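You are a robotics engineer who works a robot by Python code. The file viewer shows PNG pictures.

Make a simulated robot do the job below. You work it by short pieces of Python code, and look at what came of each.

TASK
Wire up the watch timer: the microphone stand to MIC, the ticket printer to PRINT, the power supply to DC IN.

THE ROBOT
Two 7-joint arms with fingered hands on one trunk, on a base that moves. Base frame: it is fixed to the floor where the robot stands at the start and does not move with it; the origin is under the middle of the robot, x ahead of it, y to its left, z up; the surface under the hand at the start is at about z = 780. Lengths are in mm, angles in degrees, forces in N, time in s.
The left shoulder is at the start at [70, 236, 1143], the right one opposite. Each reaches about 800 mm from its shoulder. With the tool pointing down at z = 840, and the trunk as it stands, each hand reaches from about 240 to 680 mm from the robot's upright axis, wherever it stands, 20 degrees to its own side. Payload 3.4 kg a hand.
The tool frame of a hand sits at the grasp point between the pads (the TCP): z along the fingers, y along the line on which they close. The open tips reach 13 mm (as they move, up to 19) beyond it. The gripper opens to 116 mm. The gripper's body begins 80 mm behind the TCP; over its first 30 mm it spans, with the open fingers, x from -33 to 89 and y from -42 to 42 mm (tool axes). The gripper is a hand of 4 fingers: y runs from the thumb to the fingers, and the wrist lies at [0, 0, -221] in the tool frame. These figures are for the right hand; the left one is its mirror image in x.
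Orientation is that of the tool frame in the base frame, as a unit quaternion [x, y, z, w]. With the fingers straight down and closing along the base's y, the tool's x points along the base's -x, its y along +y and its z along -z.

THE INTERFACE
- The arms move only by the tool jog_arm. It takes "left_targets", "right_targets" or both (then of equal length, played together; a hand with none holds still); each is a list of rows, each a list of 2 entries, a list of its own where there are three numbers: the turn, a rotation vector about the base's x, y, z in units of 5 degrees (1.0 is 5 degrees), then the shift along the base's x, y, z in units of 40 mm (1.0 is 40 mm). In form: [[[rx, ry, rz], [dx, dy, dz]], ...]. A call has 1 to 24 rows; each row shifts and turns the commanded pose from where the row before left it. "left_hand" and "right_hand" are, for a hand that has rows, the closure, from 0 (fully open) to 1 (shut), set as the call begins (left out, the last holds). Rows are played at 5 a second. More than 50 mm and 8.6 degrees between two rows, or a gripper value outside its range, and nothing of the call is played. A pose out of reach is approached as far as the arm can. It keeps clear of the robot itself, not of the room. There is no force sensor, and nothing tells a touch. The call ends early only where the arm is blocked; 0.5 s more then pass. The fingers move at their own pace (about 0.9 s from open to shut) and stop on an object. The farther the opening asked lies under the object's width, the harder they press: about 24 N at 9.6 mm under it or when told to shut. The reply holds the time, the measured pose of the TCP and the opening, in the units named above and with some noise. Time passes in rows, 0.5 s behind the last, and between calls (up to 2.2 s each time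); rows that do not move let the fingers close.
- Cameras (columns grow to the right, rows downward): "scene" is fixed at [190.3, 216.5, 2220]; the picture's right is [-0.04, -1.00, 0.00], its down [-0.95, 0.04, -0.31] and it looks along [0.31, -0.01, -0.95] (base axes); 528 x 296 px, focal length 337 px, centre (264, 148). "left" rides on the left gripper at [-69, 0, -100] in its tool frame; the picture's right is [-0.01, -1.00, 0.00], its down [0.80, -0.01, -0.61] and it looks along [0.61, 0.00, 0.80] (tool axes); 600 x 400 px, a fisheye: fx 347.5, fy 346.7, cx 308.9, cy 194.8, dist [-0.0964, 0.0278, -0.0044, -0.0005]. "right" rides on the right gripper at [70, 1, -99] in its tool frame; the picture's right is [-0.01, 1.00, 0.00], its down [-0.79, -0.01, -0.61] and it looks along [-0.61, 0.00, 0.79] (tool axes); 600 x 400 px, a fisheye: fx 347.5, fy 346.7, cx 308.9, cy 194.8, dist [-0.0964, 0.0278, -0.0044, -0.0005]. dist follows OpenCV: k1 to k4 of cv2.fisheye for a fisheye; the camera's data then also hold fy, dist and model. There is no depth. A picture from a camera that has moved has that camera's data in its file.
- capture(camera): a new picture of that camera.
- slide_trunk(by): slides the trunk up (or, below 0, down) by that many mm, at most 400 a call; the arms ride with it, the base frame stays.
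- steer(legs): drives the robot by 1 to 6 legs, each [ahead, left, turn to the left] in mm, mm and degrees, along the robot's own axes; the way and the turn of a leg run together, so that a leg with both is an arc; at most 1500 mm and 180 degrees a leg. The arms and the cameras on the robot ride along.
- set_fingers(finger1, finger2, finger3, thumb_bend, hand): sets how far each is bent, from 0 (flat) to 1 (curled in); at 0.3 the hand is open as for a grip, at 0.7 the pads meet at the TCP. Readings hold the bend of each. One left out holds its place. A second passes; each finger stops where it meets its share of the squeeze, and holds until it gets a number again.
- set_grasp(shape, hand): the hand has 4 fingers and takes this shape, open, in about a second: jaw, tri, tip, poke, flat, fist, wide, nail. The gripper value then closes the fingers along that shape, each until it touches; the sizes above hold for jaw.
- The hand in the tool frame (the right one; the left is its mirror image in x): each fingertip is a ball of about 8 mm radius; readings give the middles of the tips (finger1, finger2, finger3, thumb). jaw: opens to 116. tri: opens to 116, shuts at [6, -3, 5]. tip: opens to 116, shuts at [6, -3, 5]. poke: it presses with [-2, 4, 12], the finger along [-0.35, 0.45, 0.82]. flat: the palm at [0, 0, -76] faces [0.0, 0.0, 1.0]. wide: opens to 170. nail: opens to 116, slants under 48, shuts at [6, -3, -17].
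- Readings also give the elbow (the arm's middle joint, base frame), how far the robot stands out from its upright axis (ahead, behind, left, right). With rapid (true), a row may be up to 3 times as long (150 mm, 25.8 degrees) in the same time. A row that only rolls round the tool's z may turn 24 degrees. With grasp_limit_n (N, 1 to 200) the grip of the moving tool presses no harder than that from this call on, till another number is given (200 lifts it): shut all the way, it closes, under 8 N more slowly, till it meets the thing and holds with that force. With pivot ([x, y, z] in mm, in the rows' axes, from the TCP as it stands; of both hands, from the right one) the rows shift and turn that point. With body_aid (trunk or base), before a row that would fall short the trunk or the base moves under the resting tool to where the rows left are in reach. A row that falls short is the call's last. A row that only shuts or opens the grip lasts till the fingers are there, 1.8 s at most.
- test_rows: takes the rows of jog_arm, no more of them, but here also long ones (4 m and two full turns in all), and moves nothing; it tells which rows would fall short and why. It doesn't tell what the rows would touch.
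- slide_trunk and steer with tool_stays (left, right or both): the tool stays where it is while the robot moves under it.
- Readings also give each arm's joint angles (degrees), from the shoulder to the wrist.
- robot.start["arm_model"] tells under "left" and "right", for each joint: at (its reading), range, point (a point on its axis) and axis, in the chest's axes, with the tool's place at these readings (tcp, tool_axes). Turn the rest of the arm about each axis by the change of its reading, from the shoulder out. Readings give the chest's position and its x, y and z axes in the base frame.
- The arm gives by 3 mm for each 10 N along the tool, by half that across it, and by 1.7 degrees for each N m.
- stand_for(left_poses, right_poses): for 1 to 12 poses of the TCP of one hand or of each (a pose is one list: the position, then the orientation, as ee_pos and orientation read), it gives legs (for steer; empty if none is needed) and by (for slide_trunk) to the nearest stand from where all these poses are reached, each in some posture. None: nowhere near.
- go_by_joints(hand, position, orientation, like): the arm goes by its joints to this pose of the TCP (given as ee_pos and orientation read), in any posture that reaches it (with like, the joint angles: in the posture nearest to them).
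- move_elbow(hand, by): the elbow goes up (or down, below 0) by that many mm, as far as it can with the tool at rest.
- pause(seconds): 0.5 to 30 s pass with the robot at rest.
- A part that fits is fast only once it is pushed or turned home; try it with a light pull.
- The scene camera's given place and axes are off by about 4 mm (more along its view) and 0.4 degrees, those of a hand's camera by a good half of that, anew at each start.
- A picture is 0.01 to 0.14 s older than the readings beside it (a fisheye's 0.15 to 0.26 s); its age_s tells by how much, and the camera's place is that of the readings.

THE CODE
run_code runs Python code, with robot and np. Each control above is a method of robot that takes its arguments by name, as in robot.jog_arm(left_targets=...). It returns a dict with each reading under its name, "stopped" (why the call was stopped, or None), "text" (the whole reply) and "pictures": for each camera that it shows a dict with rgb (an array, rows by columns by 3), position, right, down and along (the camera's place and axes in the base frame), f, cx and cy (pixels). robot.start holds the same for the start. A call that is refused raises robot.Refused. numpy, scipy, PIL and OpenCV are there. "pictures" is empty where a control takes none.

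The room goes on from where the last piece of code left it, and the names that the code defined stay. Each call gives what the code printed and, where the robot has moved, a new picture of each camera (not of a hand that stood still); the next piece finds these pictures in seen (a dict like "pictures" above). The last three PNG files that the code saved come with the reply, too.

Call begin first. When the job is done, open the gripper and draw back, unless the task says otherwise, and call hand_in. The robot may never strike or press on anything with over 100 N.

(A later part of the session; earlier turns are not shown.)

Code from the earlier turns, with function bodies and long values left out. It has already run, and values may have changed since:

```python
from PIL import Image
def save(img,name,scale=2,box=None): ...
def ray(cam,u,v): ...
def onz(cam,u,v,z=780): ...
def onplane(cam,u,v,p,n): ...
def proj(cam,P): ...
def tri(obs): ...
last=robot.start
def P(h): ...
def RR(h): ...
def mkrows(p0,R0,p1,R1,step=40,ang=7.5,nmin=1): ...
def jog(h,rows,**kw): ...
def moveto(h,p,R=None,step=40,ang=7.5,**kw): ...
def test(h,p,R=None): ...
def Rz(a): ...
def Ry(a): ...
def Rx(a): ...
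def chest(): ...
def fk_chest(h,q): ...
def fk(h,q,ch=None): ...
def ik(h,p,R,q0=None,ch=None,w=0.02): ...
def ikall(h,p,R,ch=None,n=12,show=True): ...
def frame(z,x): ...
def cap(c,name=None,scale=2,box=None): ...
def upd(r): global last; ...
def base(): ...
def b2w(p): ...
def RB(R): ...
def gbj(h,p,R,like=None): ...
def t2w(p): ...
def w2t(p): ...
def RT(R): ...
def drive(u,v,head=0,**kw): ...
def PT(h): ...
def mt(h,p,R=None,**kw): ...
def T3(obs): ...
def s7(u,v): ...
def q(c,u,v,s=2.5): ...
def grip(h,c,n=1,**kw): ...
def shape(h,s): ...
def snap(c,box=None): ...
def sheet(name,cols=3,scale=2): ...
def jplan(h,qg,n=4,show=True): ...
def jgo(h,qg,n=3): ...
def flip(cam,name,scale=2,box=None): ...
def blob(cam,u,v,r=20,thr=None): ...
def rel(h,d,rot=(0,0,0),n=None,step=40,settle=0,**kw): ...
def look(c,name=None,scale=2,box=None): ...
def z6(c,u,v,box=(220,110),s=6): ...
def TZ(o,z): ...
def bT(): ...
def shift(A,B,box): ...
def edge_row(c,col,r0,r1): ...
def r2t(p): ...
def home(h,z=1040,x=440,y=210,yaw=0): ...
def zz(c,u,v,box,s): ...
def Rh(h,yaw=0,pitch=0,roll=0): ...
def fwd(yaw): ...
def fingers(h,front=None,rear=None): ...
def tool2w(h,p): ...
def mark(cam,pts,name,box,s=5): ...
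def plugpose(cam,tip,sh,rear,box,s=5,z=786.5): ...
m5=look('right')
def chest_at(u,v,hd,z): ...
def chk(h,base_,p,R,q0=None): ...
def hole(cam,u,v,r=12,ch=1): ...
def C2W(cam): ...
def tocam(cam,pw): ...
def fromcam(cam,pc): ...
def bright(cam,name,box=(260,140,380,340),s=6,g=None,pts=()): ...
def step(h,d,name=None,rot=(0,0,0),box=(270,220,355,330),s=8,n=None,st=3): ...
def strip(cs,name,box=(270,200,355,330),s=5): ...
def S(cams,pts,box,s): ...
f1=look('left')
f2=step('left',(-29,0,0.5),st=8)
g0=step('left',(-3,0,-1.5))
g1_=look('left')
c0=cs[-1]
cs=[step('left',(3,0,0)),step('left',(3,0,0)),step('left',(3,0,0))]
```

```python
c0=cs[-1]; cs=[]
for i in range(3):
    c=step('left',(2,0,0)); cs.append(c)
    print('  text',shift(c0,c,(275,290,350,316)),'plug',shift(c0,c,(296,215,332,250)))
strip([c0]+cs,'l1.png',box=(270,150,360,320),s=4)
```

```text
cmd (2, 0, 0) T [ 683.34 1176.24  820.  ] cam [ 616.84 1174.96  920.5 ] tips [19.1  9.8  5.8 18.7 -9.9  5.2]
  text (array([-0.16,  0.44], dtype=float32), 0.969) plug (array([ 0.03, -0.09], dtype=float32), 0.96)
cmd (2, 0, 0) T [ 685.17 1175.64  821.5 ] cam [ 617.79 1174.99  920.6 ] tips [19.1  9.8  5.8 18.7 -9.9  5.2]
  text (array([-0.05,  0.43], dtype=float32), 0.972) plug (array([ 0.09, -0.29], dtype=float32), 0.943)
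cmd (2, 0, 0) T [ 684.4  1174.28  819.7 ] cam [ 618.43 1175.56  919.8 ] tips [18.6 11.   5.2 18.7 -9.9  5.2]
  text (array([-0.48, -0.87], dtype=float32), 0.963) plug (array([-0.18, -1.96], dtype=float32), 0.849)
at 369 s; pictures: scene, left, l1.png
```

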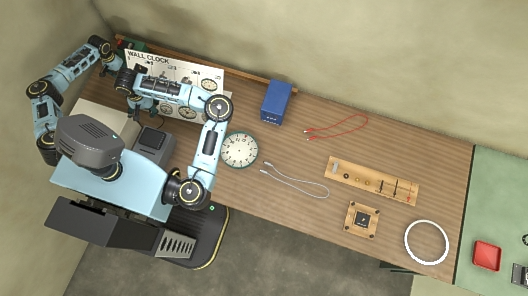

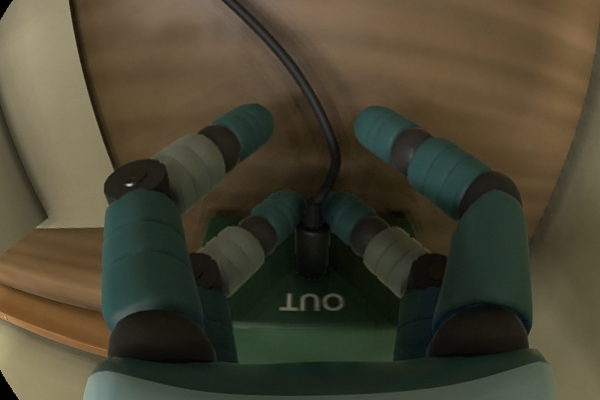

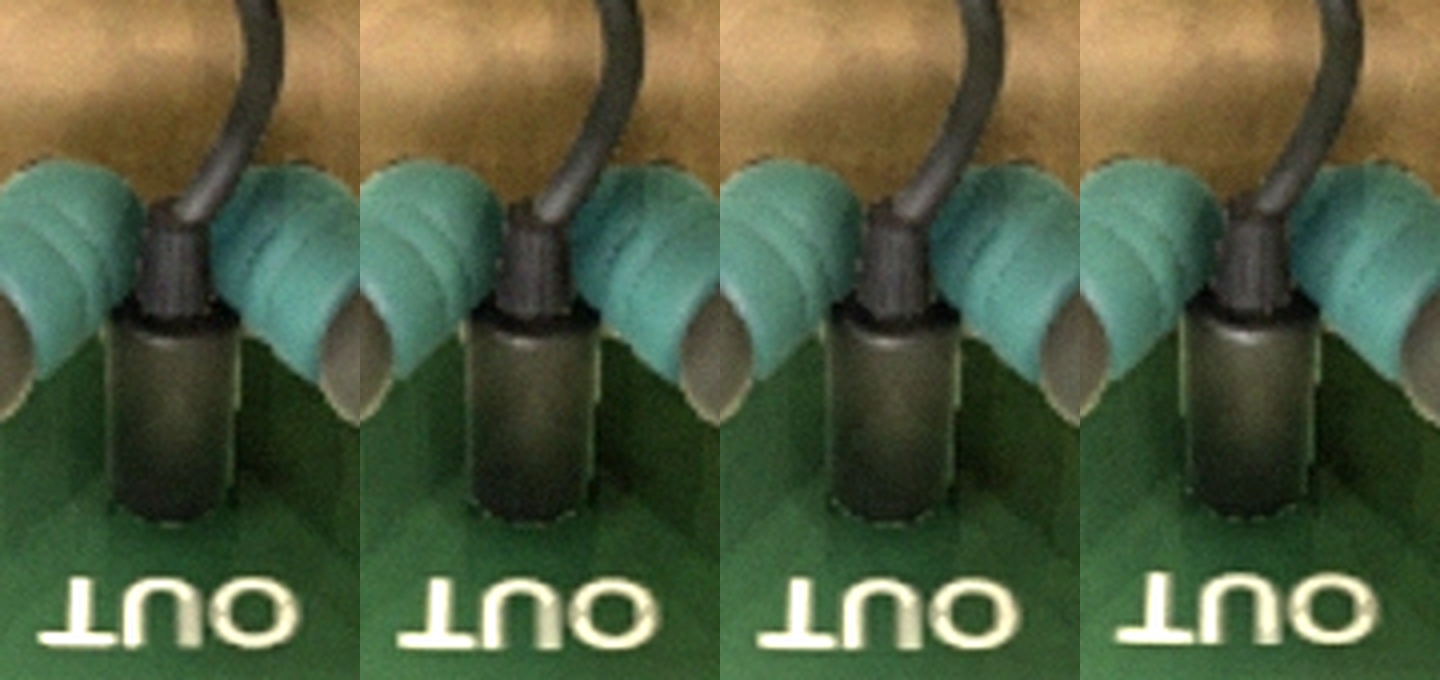

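```python
c0=cs[-1]; cs=[]
for d in (-4,-3,-2):
    c=step('left',(d,0,0)); cs.append(c)
    print('  text',shift(c0,c,(275,290,350,316)),'plug',shift(c0,c,(296,215,332,250)),'card',shift(c0,c,(85,205,125,240)))
strip([c0]+cs,'l1.png',box=(270,150,360,320),s=4)
```

```text
cmd (-4, 0, 0) T [ 684.48 1175.49  820.6 ] cam [ 618.42 1175.02  921.2 ] tips [18.6 11.   5.2 18.7 -9.9  5.2]
  text (array([0.22, 0.72], dtype=float32), 0.971) plug (array([0.2 , 1.58], dtype=float32), 0.911) card (array([-0.19,  0.59], dtype=float32), 0.993)
cmd (-3, 0, 0) T [ 683.18 1175.54  820.6 ] cam [ 616.29 1175.29  921.2 ] tips [19.9  9.5  5.2 18.7 -9.9  5.2]
  text (array([0.7 , 1.33], dtype=float32), 0.963) plug (array([0.4 , 3.29], dtype=float32), 0.806) card (array([-0.21,  1.17], dtype=float32), 0.996)
cmd (-2, 0, 0) T [ 682.07 1174.8   821.  ] cam [ 614.62 1175.19  922.5 ] tips [20.2  8.8  4.9 18.8 -9.6  5. ]
  text (array([1.72, 1.51], dtype=float32), 0.945) plug (array([1.28, 6.02], dtype=float32), 0.7) card (array([-0.16,  1.42], dtype=float32), 0.992)
at 373 s; pictures: scene, left, l1.png
```

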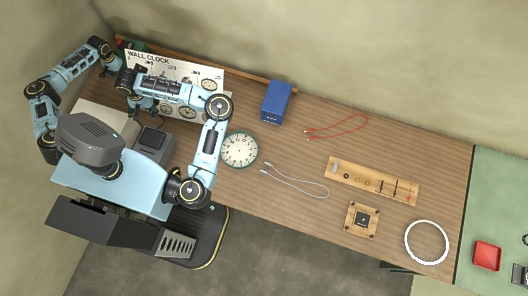

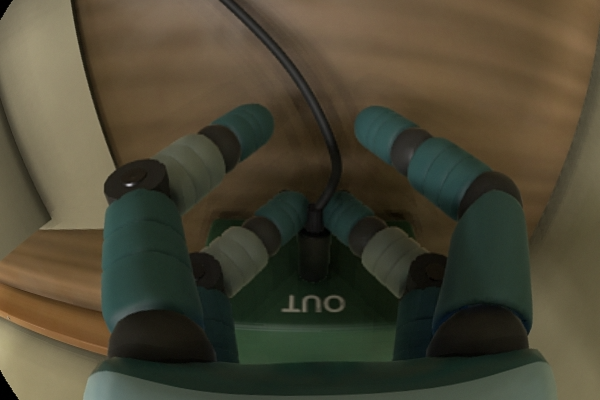

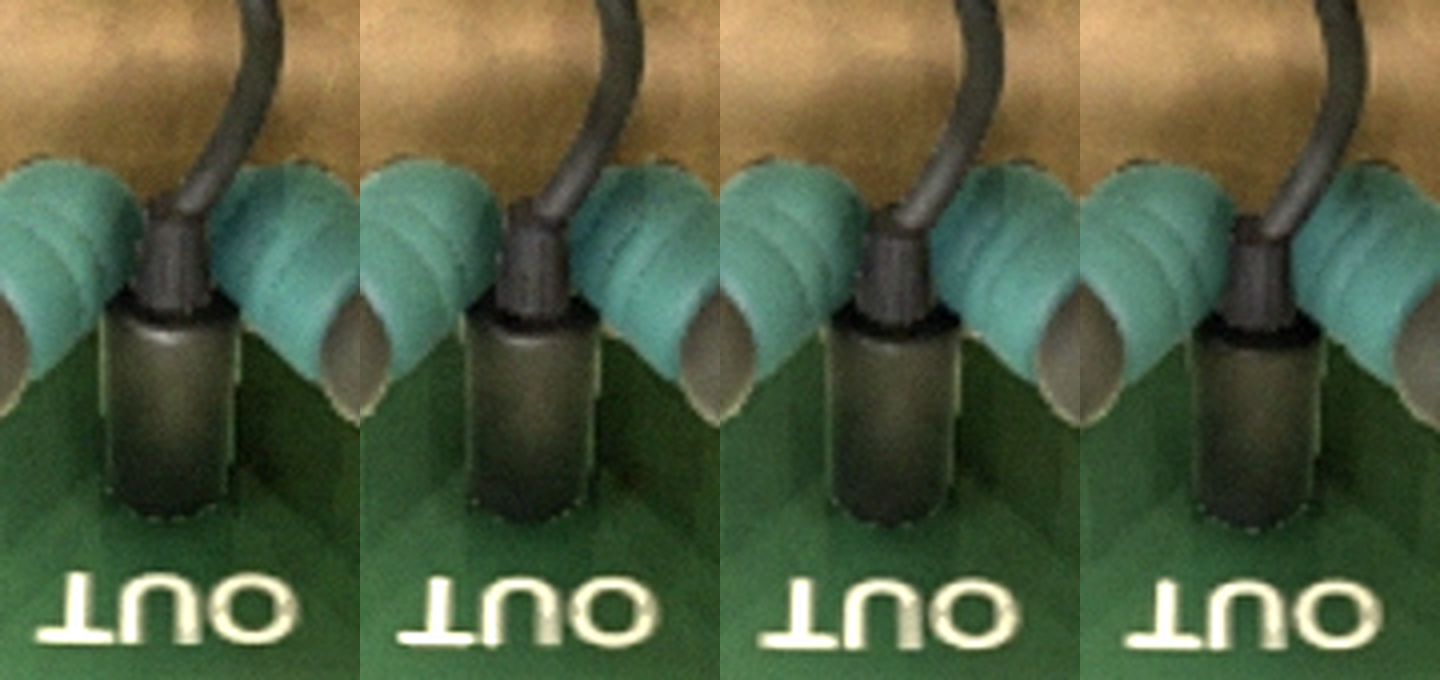

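```python
fingers('left',front=0.58); upd(robot.pause(seconds=1))
rel('left',(0,0,40),step=10)
mt('left',[690,1175,930],Rh('left'),step=20)
mt('left',[735,1175,930],Rh('left'),step=20)
h1=look('left')
bright(h1,'l1.png',box=(230,20,400,200),s=6);
```

```text
left tips [[-19.3, 21.8, 5.2], [18.6, 27.7, 4.0], [18.5, -26.8, 5.1], [-18.2, -20.0, 5.1]] bend [0.6, 0.57, 0.57, 0.61] gap 28.1
left T [ 687.77 1173.84  930.8 ] err [-2.23 -1.16  0.8 ] ang 0.23 j [72.9, 57.3, -71.7, 73.2, 80.2, -91.1, -75.9] elbowT [ 383.8  1218.55 1153.9 ]
left T [ 735.33 1175.48  927.9 ] err [ 0.33  0.48 -2.1 ] ang 0.19 j [76.4, 45.2, -71.8, 53.0, 77.4, -90.8, -83.9] elbowT [ 425.44 1177.69 1152.8 ]
at 380 s; pictures: scene, left, l1.png
```

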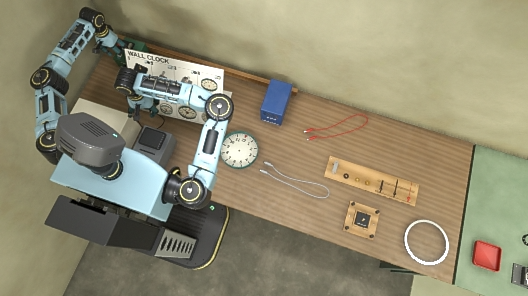

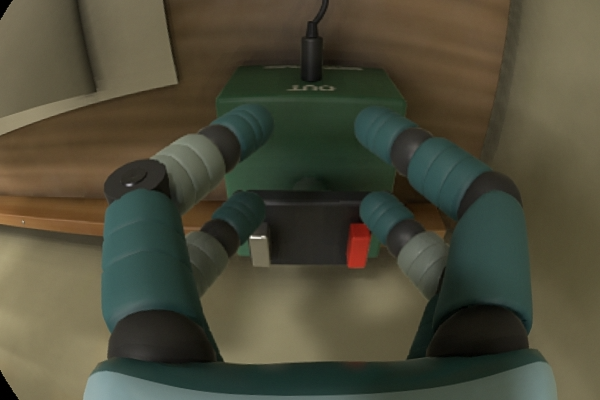

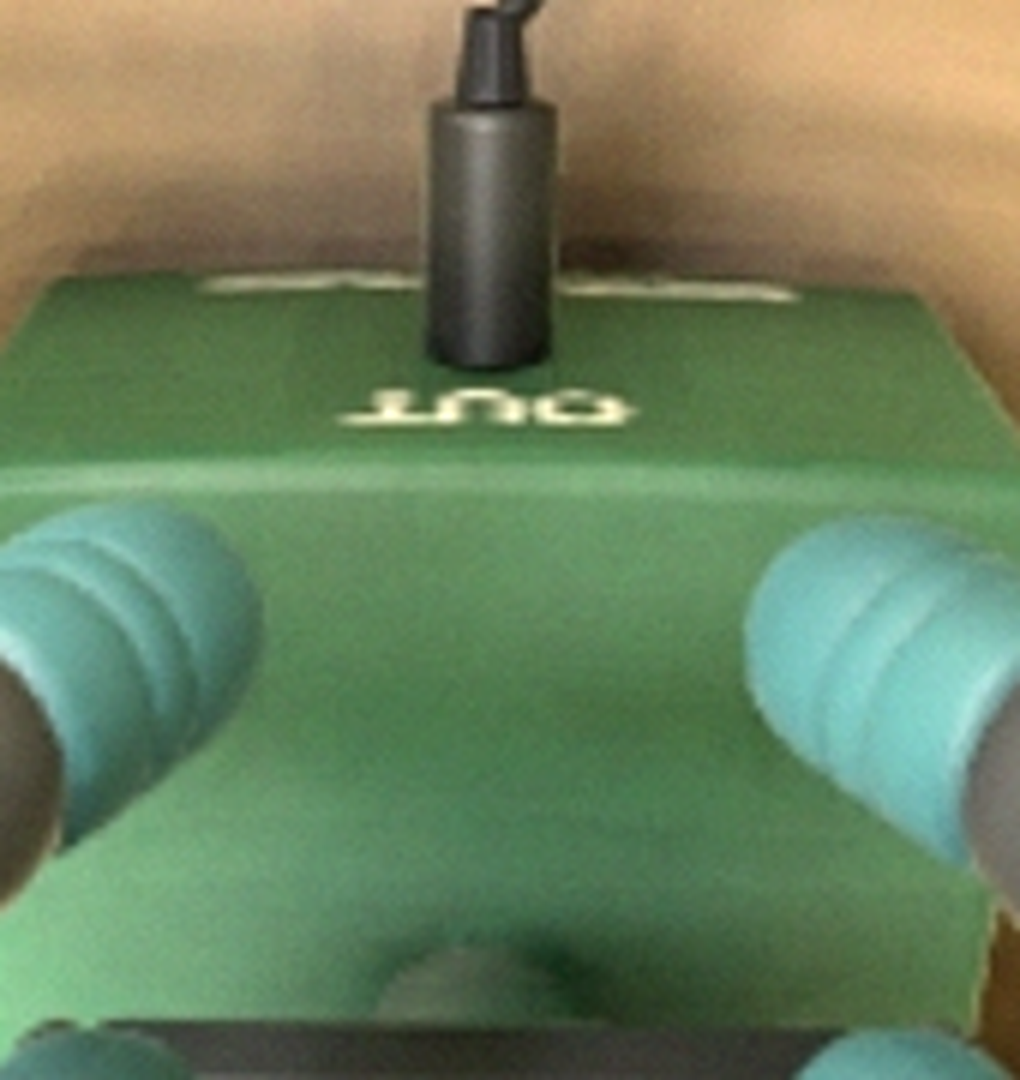

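```python
mt('left',[690,1160,1040],Rh('left'),step=25)
drive(30,790,0,tool_stays='right')
print(PT('left'),PT('right'),w2t(last['left_elbow']))
mt('right',[410,960,1030],Rh('right',20),step=20)
a=look('right'); print(last['right_fingertips'])
save(cap('scene')['rgb'],'s1.png',5,(0,20,240,220))
```

```text
left T [ 691.32 1159.58 1041.1 ] err [ 1.32 -0.42  1.1 ] ang 0.19 j [87.6, 55.4, -71.8, 72.8, 83.6, -104.7, -73.7] elbowT [ 399.05 1209.54 1189.1 ]
base T [ 23.16 786.22   0.  ] 0.20000000000000284 stands out [587.0, 263.0, 515.0, 292.0]
[ 569.75 1181.72 1040.8 ] [ 479.93  850.54 1050.3 ] [ 271.65 1232.7  1188.6 ]
right T [ 408.64  960.92 1033.1 ] err [-1.36  0.92  3.1 ] ang 0.18 j [93.6, -17.4, -80.7, 67.1, 89.9, -98.8, -25.2] elbowT [ 347.22  662.74 1206.  ]
[[18.5, 73.3, 1.3], [-18.6, 14.2, 5.8], [-19.2, -9.9, 5.2], [19.3, -8.1, 4.5]]
at 387 s; pictures: scene, right, left, s1.png
```

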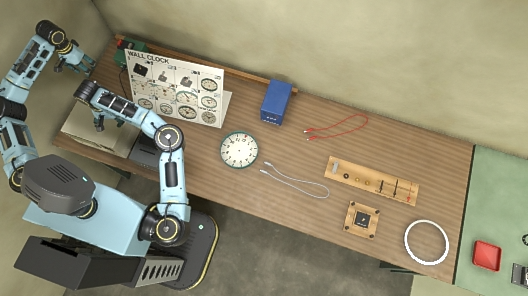

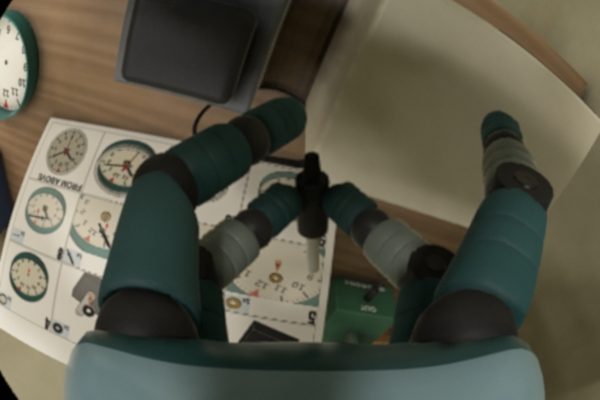

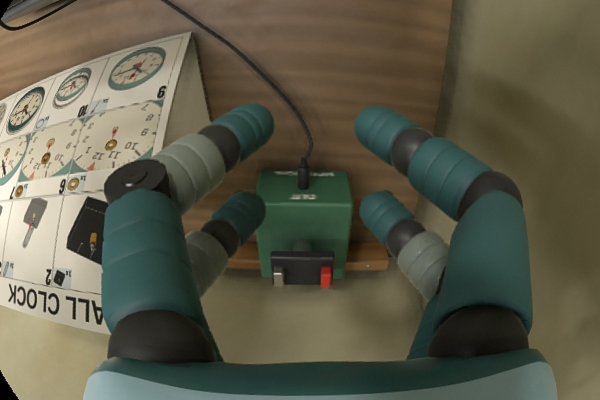

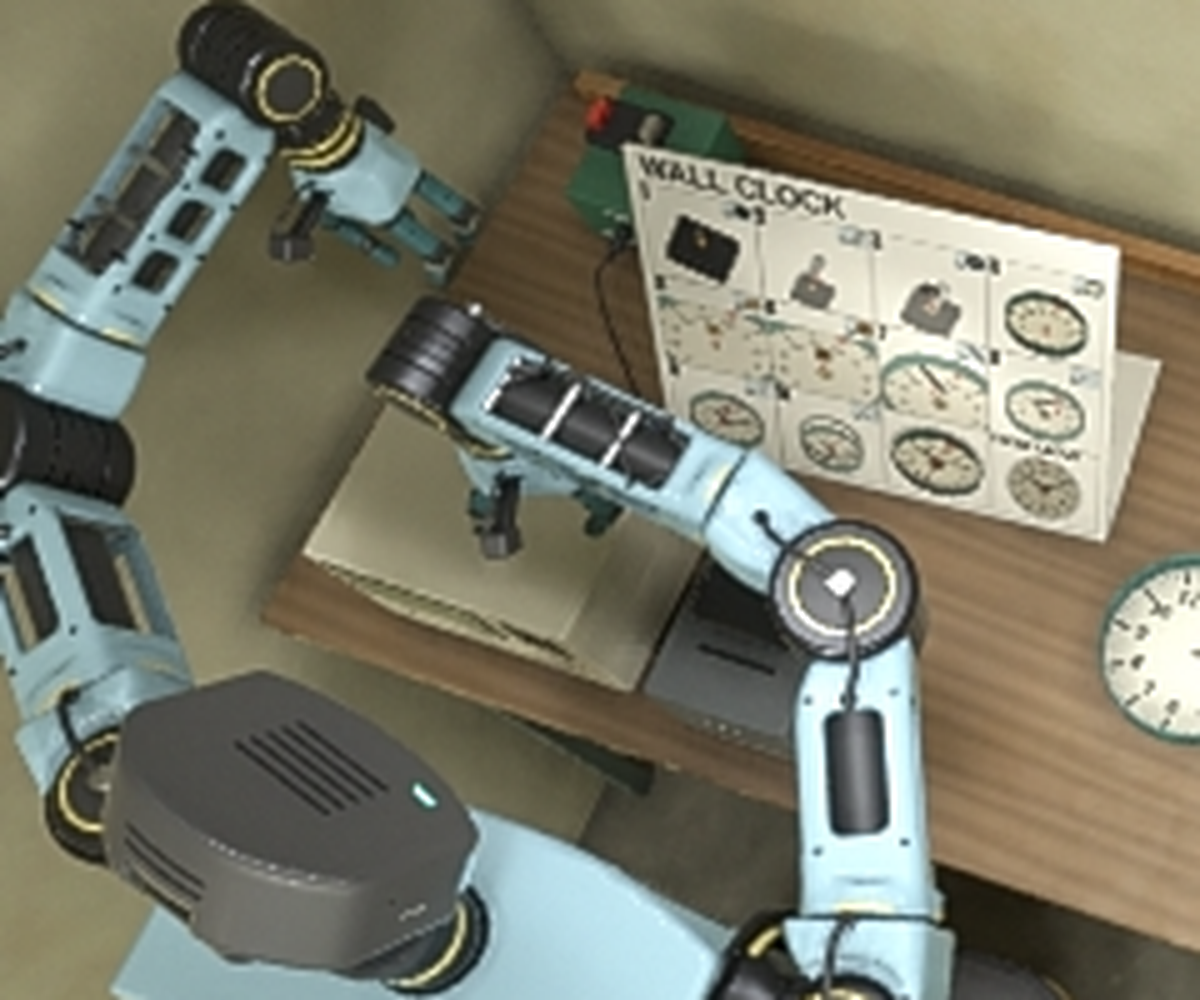

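```python
mt('left',[620,1150,1045],Rh('left'),step=25)
drive(-60,795,0)
print(PT('left'),PT('right'),w2t(last['left_elbow']))
a=look('right','r1.png',2)
drive(-130,800,0)
print(PT('left'),PT('right'),w2t(last['left_elbow']))
```

```text
left T [ 620.3 1148.7 1045.2] err [ 0.3 -1.3  0.2] ang 0.19 j [90.6, 40.5, -72.7, 54.2, 79.8, -104.4, -77.7] elbowT [ 318.77 1180.11 1197.5 ]
base T [-54.07 795.86   0.  ] -0.5 stands out [636.0, 263.0, 464.0, 300.0]
[ 541.   1152.76 1042.8 ] [ 328.4   968.04 1030.9 ] [ 239.37 1190.97 1196.  ]
base T [-130.83  800.55    0.  ] 0.40000000000000213 stands out [637.0, 263.0, 464.0, 300.0]
[ 461.66 1162.35 1044.5 ] [ 249.32  972.93 1031.2 ] [ 161.21 1197.7  1198.3 ]
at 393 s; pictures: scene, right, left, r1.png
```

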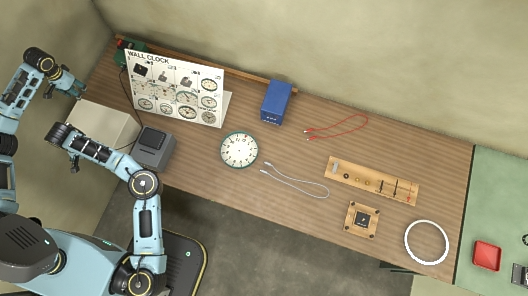

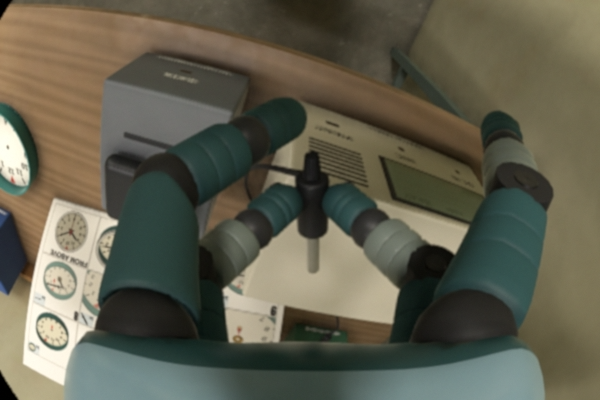

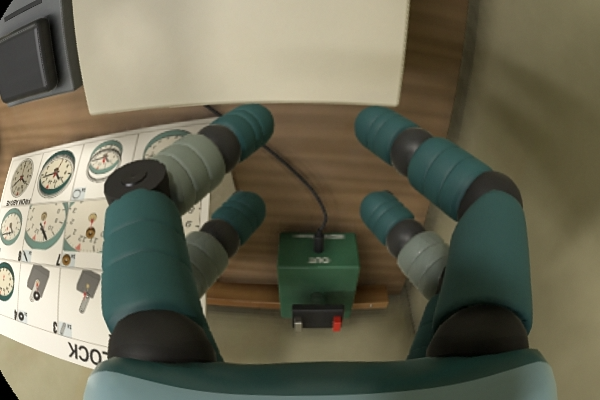

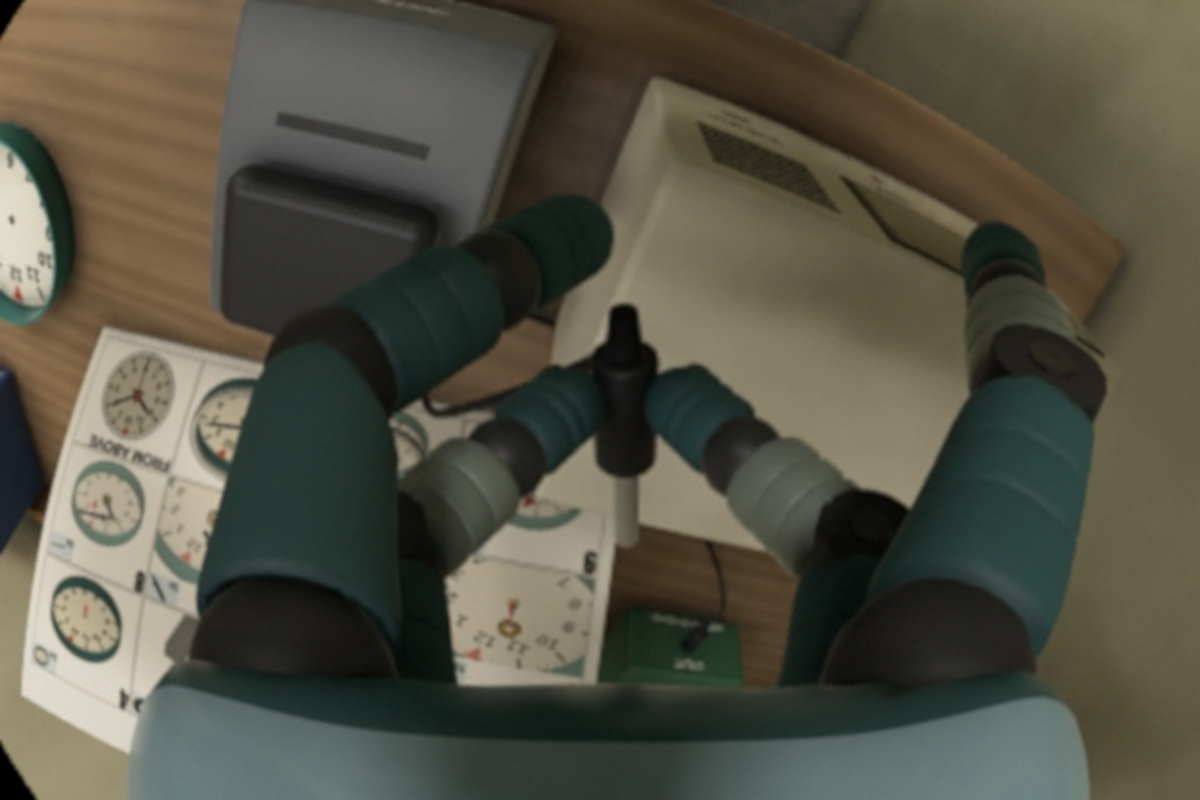

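```python
mt('left',[460,1150,1040],Rh('left'),step=25)
mt('right',[230,965,900],Rh('right',5),step=20)
drive(-85,855,15,tool_stays='both')
print(PT('left'),PT('right'),w2t(last['left_elbow']),w2t(last['right_elbow']))
a=look('right','r1.png',2)
save(cap('scene')['rgb'],'s1.png',5,(0,40,240,240))
```

```text
left T [ 460.4  1150.34 1041.8 ] err [0.4  0.34 1.8 ] ang 0.15 j [89.7, 40.7, -72.4, 57.1, 79.9, -104.1, -75.1] elbowT [ 159.81 1192.9  1194.7 ]
right T [231.  965.4 898.8] err [ 1.   0.4 -1.2] ang 0.26 j [79.6, -14.7, -92.9, 73.3, 80.3, -87.1, -6.2] elbowT [ 191.14  661.34 1144.2 ]
base T [-87.22 853.91   0.  ] 14.900000000000002 stands out [654.0, 263.0, 362.0, 331.0]
[ 458.06 1151.17 1041.5 ] [230.87 965.46 899.2 ] [ 168.33 1218.54 1193.8 ] [ 311.46  673.76 1134.4 ]
at 401 s; pictures: scene, right, left, r1.png, s1.png
```

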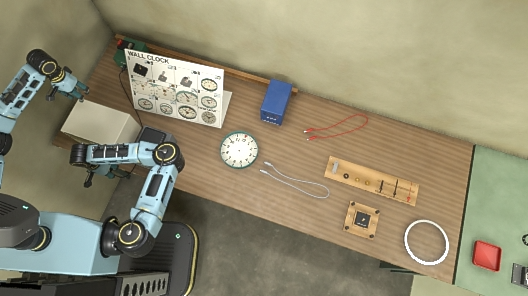

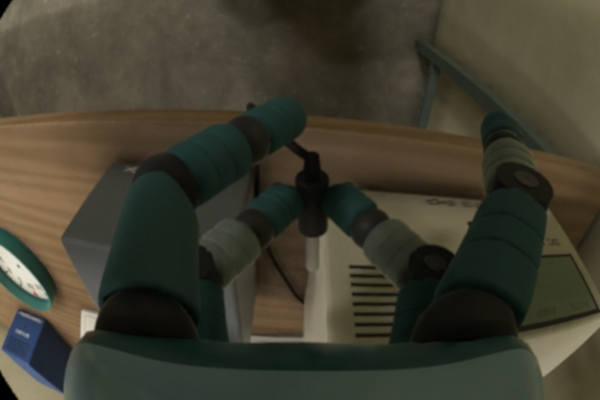

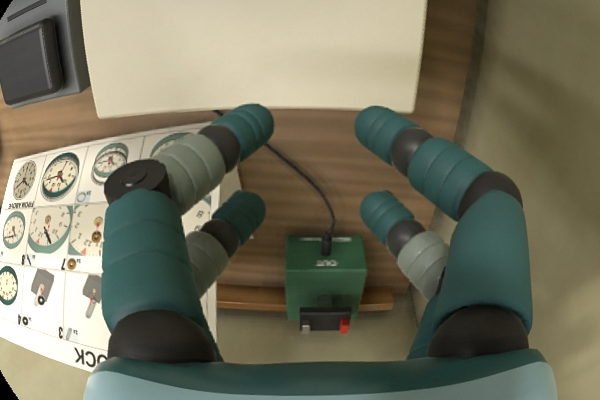

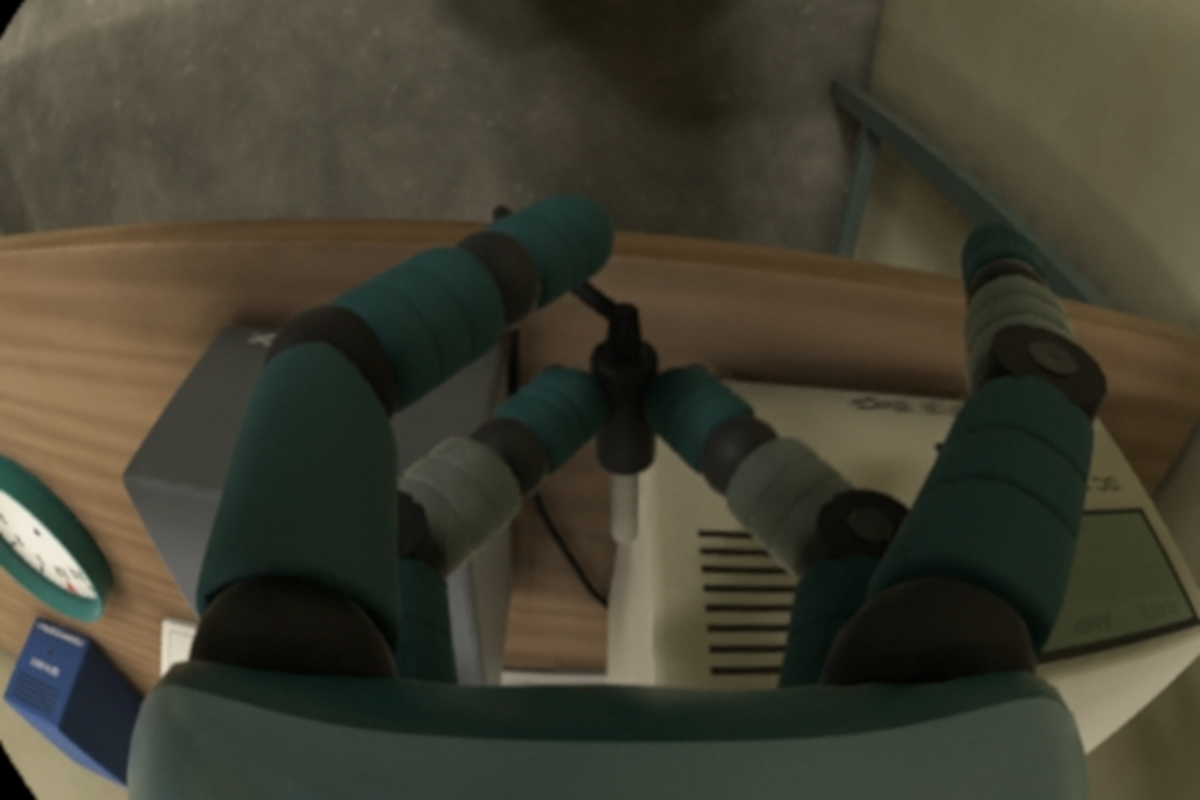

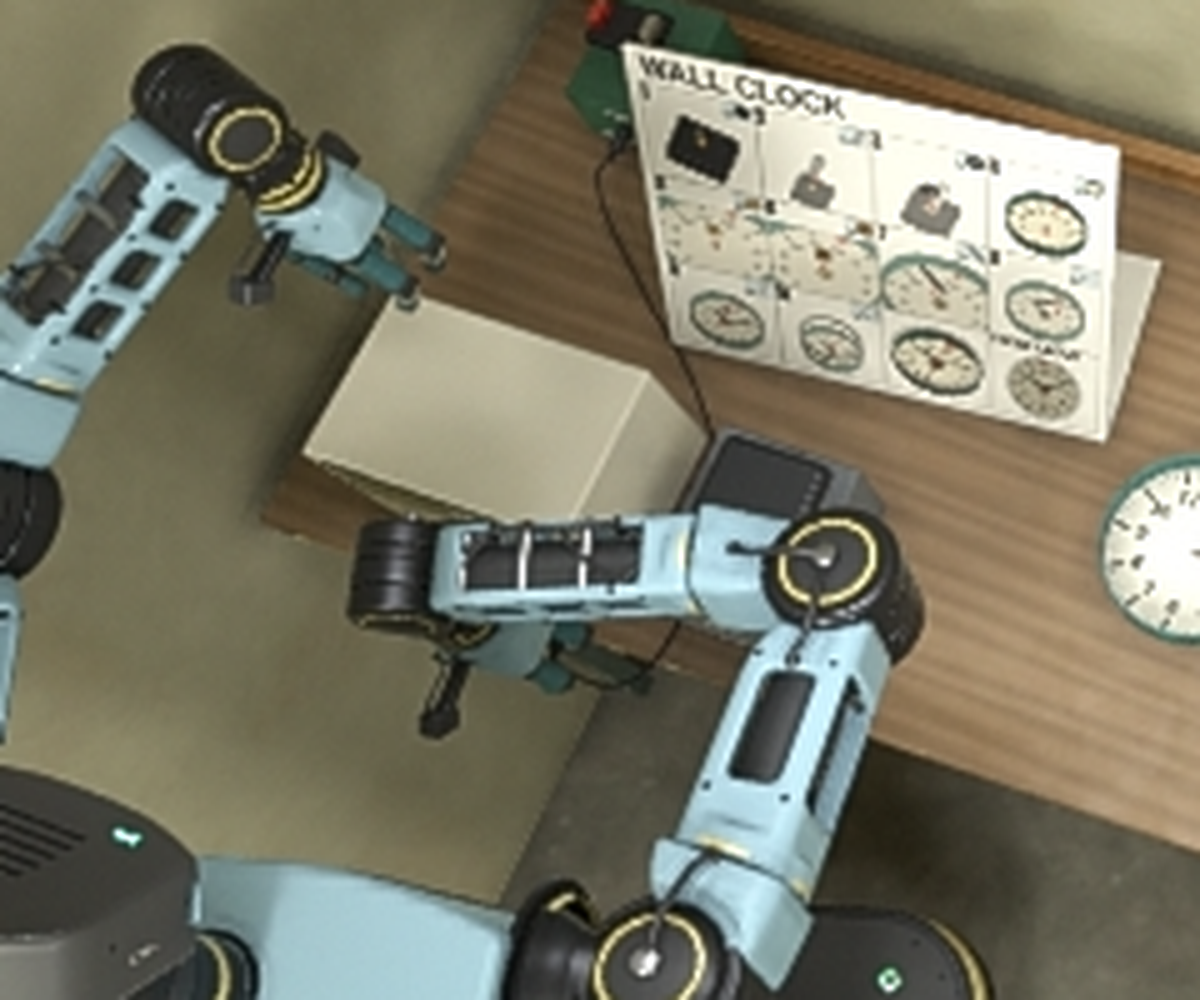

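```python
mt('right',[230,1040,860],Rh('right',0),step=20)
V=[]
for p in [(245,1090,865),(245,1090,825),(205,1090,825),(245,1090,808)]:
    mt('right',p,Rh('right'),step=15); V.append(look('right'))
Image.fromarray(np.vstack([np.hstack([bright(k,None,(220,140,440,350),3) for k in V[i:i+2]]) for i in (0,2)])).save('r1.png')
```

```text
right T [ 228.33 1040.14  859.9 ] err [-1.67  0.14 -0.1 ] ang 0.51 j [73.7, -0.6, -94.6, 89.9, 73.4, -86.1, 16.8] elbowT [ 287.16  742.94 1114.2 ]
right T [ 245.66 1091.53  865.  ] err [0.66 1.53 0.  ] ang 0.29 j [73.9, -10.7, -92.4, 72.6, 74.7, -85.8, 9.2] elbowT [ 263.98  787.   1118.6 ]
right T [ 245.62 1089.37  824.6 ] err [ 0.62 -0.63 -0.4 ] ang 0.02 j [71.0, -11.1, -96.5, 69.9, 73.1, -81.1, 8.4] elbowT [ 260.42  790.79 1099.4 ]
right T [ 202.7  1089.59  825.4 ] err [-2.3  -0.41  0.4 ] ang 0.12 j [69.8, -12.3, -97.4, 75.6, 71.2, -82.3, 15.6] elbowT [ 251.29  792.06 1097.5 ]
right T [ 247.31 1090.55  809.  ] err [2.31 0.55 1.  ] ang 0.12 j [68.7, -12.2, -96.9, 66.7, 71.5, -79.9, 6.9] elbowT [ 251.6   788.11 1087.6 ]
at 409 s; pictures: scene, right, r1.png
```

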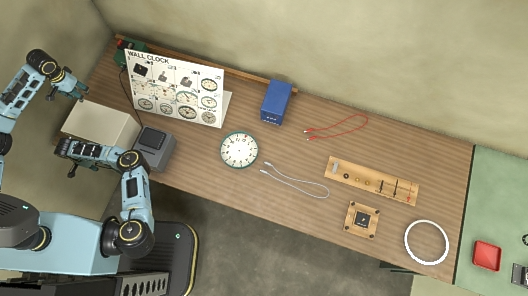

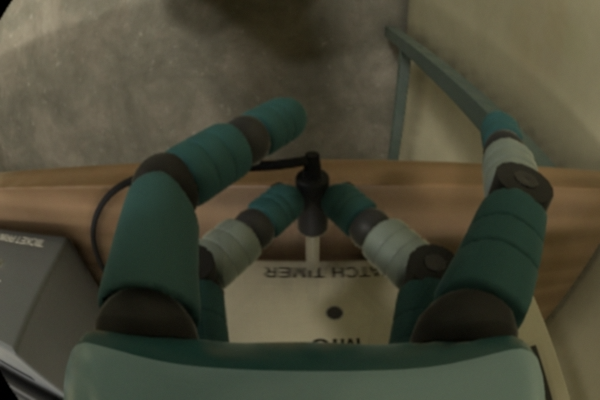

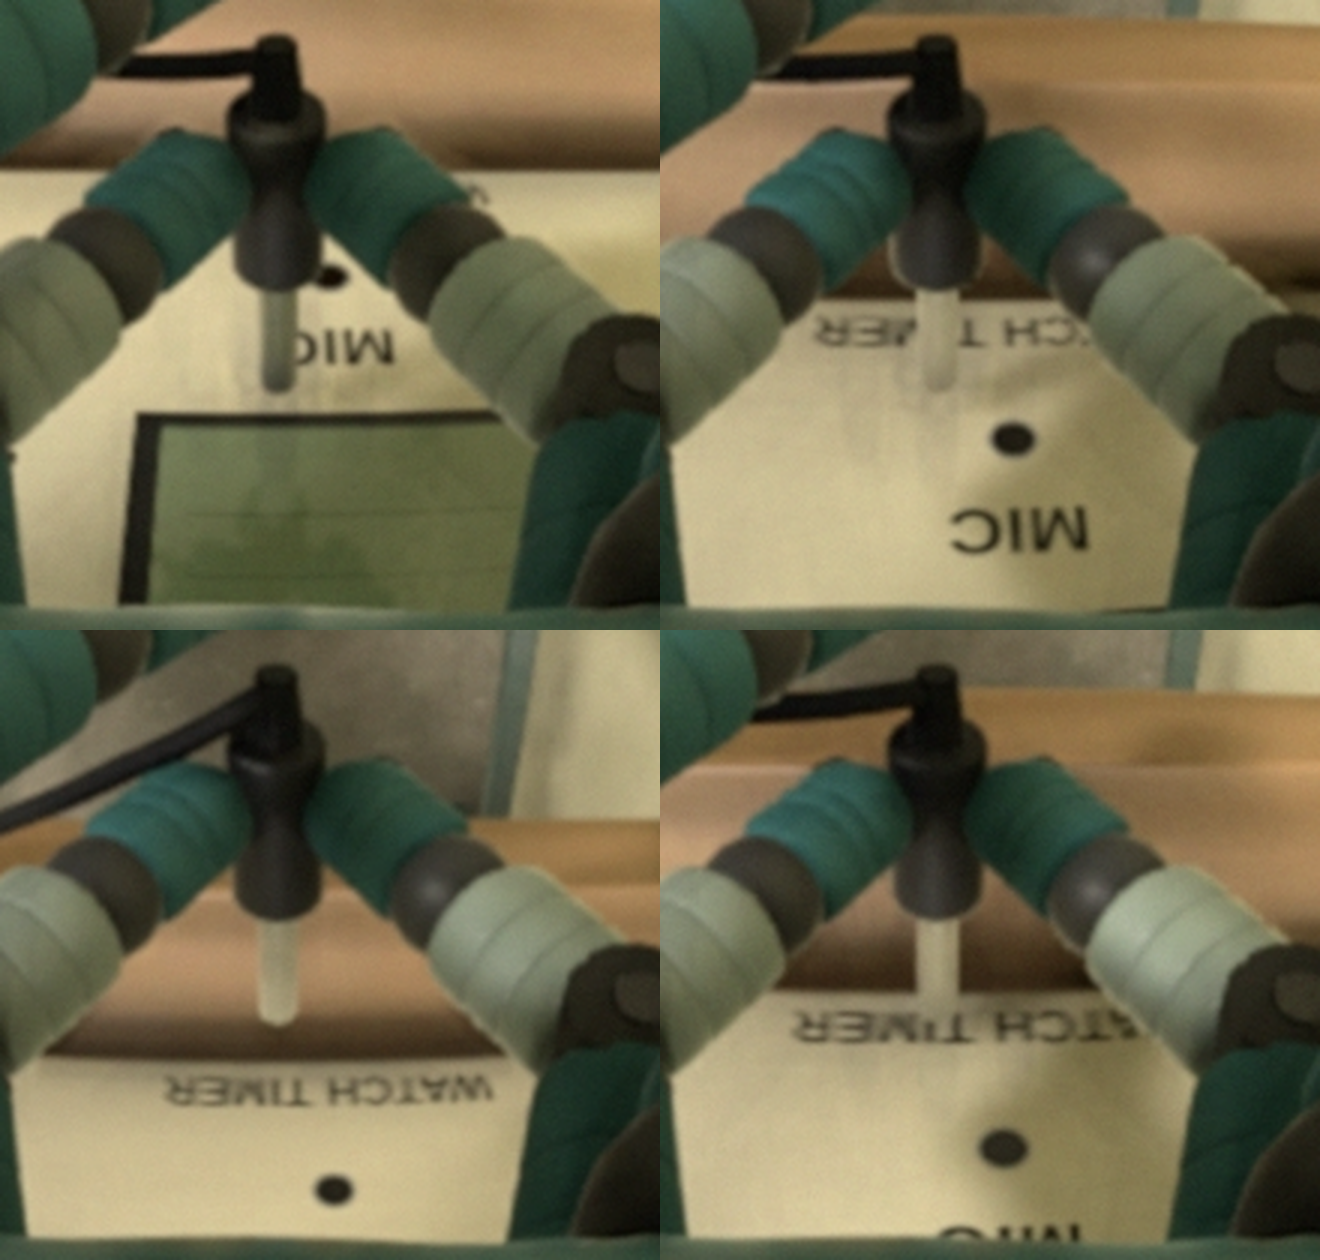

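```python
obs=[]
for c,(u,v) in zip(V,[(220+328/3,140+276/3),(220+353/3,140+439/3),(220+334/3,140+561/3),(220+343/3,140+518/3)]):
    if c is V[0]: uv,ar=np.array([u,v])-0.33,0
    else: uv,ar=hole(c,u,v)
    print(uv,ar,w2t(c['position'])); obs.append((c,*uv))
print(T3(obs),T3(obs[1:]))
pw=onz(m5,313.2,272.4,786.5); D0=np.linalg.norm(pw-m5['position']); print('D0',D0,w2t(m5['position']))
o,d=ray(V[3],312.5,267.8); TIPR=tocam(V[3],o+d*(D0+2.5)); print(TIPR,w2t(fromcam(V[3],TIPR)))
e1=TZ((V[2],220+60/3,140+427/3),786);e2=TZ((V[2],220+520/3,140+431/3),786)
print('bottom edge',e1,e2,np.degrees(np.arctan2(-(e2-e1)[0],(e2-e1)[1])))
```

```text
[329.   231.67] 0 [ 178.62 1091.97  965.7 ]
[337.42 286.04] 115.61290322580646 [ 177.34 1088.28  926.3 ]
[330.92 326.31] 93.89080459770115 [ 134.18 1089.69  926.3 ]
[334.33 312.32] 150.40909090909093 [ 177.59 1092.43  908.8 ]
(array([ 320.99, 1102.6 ,  815.9 ]), [0.5, 1.0, 1.0, 1.3]) (array([ 326.44, 1102.88,  812.36]), [0.6, 0.9, 1.4])
D0 170.23196444147345 [ 861.77 -118.15  895.2 ]
[  1.79  36.27 168.87] [ 308.77 1093.41  796.45]
bottom edge [ 313.67 1042.39  786.  ] [ 317.27 1145.25  786.  ] -2.0037959873087257
at 409 s; pictures: none, as the robot has not moved
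```

```python
SK=np.array([321,1102.6,816])
rel('right',(2,10.8,19.5),rot=(0,0,-1.5),step=8,settle=1)
c=look('right'); print(PT('right'),w2t(fromcam(c,TIPR)))
c2_=step('right',(4,0,0)); print(w2t(fromcam(c2_,TIPR)))
strip([c,c2_],'r1.png',box=(270,200,355,330),s=7)
```

```text
[ 248.75 1099.52  827.9 ] [ 311.44 1100.82  817.12]
cmd (4, 0, 0) T [ 252.23 1101.05  828.7 ] cam [ 183.67 1102.41  927.5 ] tips [-19.2  12.9   5.1 -19.3  -8.7   5.7]
[ 314.71 1100.85  814.96]
at 412 s; pictures: scene, right, r1.png
```

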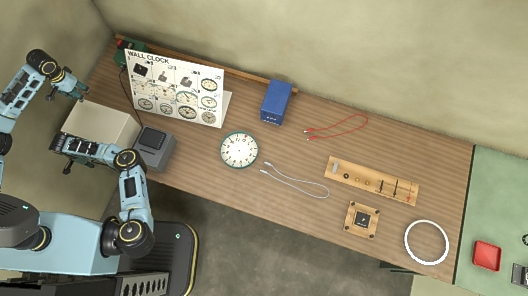

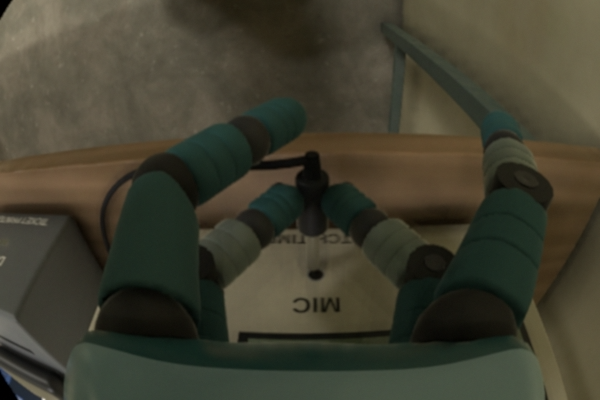

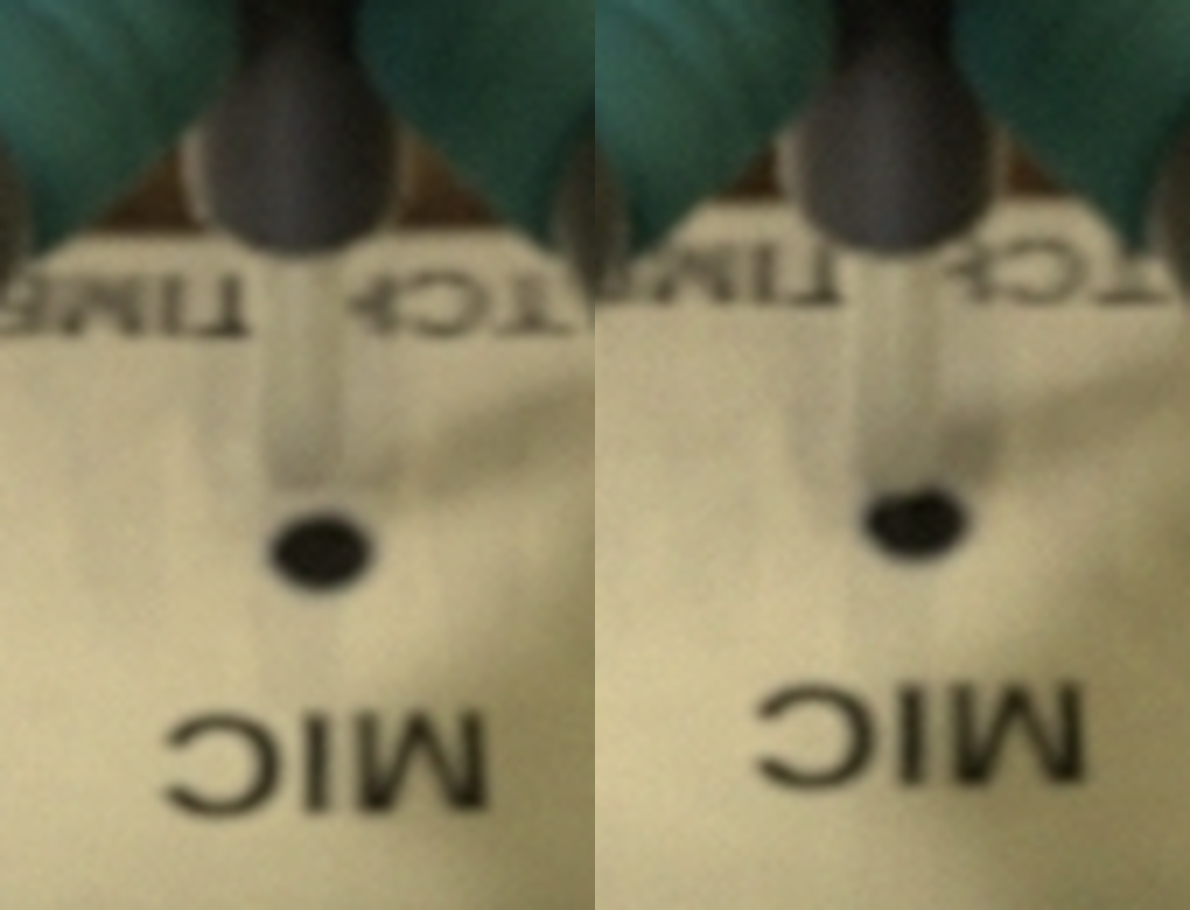

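```python
cs=[step('right',(2.5,1.2,-0.8)),step('right',(2.5,0,0))]
strip(cs,'r1.png',box=(280,225,345,315),s=9)
```

```text
cmd (2.5, 1.2, -0.8) T [ 255.36 1102.12  827.3 ] cam [ 185.45 1104.79  927.9 ] tips [-17.6   8.2   3.6 -19.   -5.    3.3]
cmd (2.5, 0, 0) T [ 256.04 1102.58  826.9 ] cam [ 188.22 1104.23  928.1 ] tips [-17.6   8.2   3.6 -19.   -5.    3.3]
at 415 s; pictures: scene, right, r1.png
```

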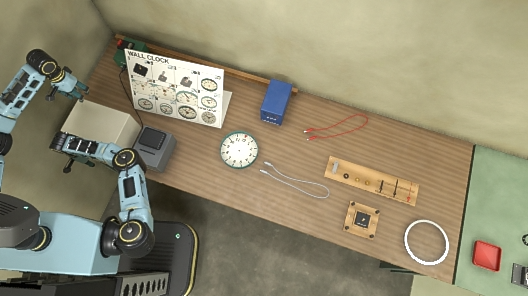

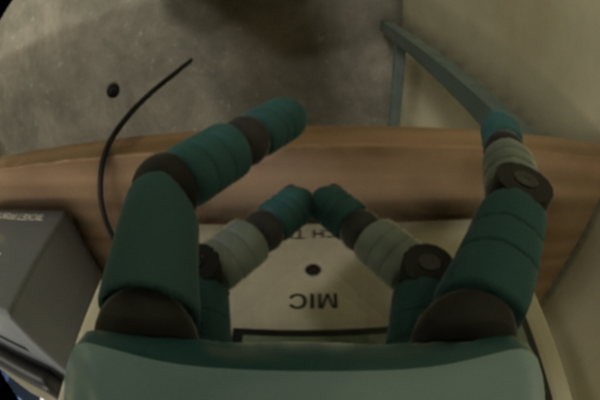

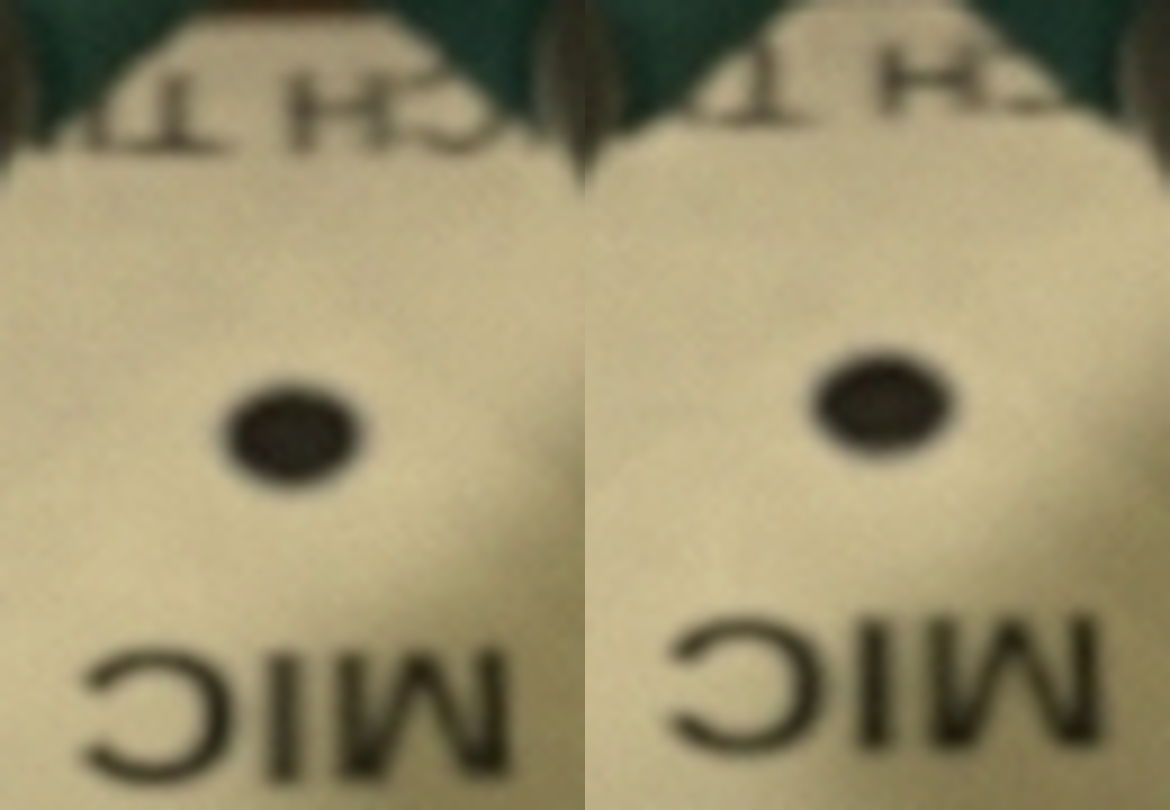

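```python
a=look('right')
Image.fromarray(np.hstack([bright(k,None,(60,20,240,200),3) for k in (cs[0],cs[1],a)])).save('r1.png')
save(cap('scene')['rgb'],'s1.png',7,(30,110,190,250))
```

```text
at 418 s; pictures: scene, r1.png, s1.png
```

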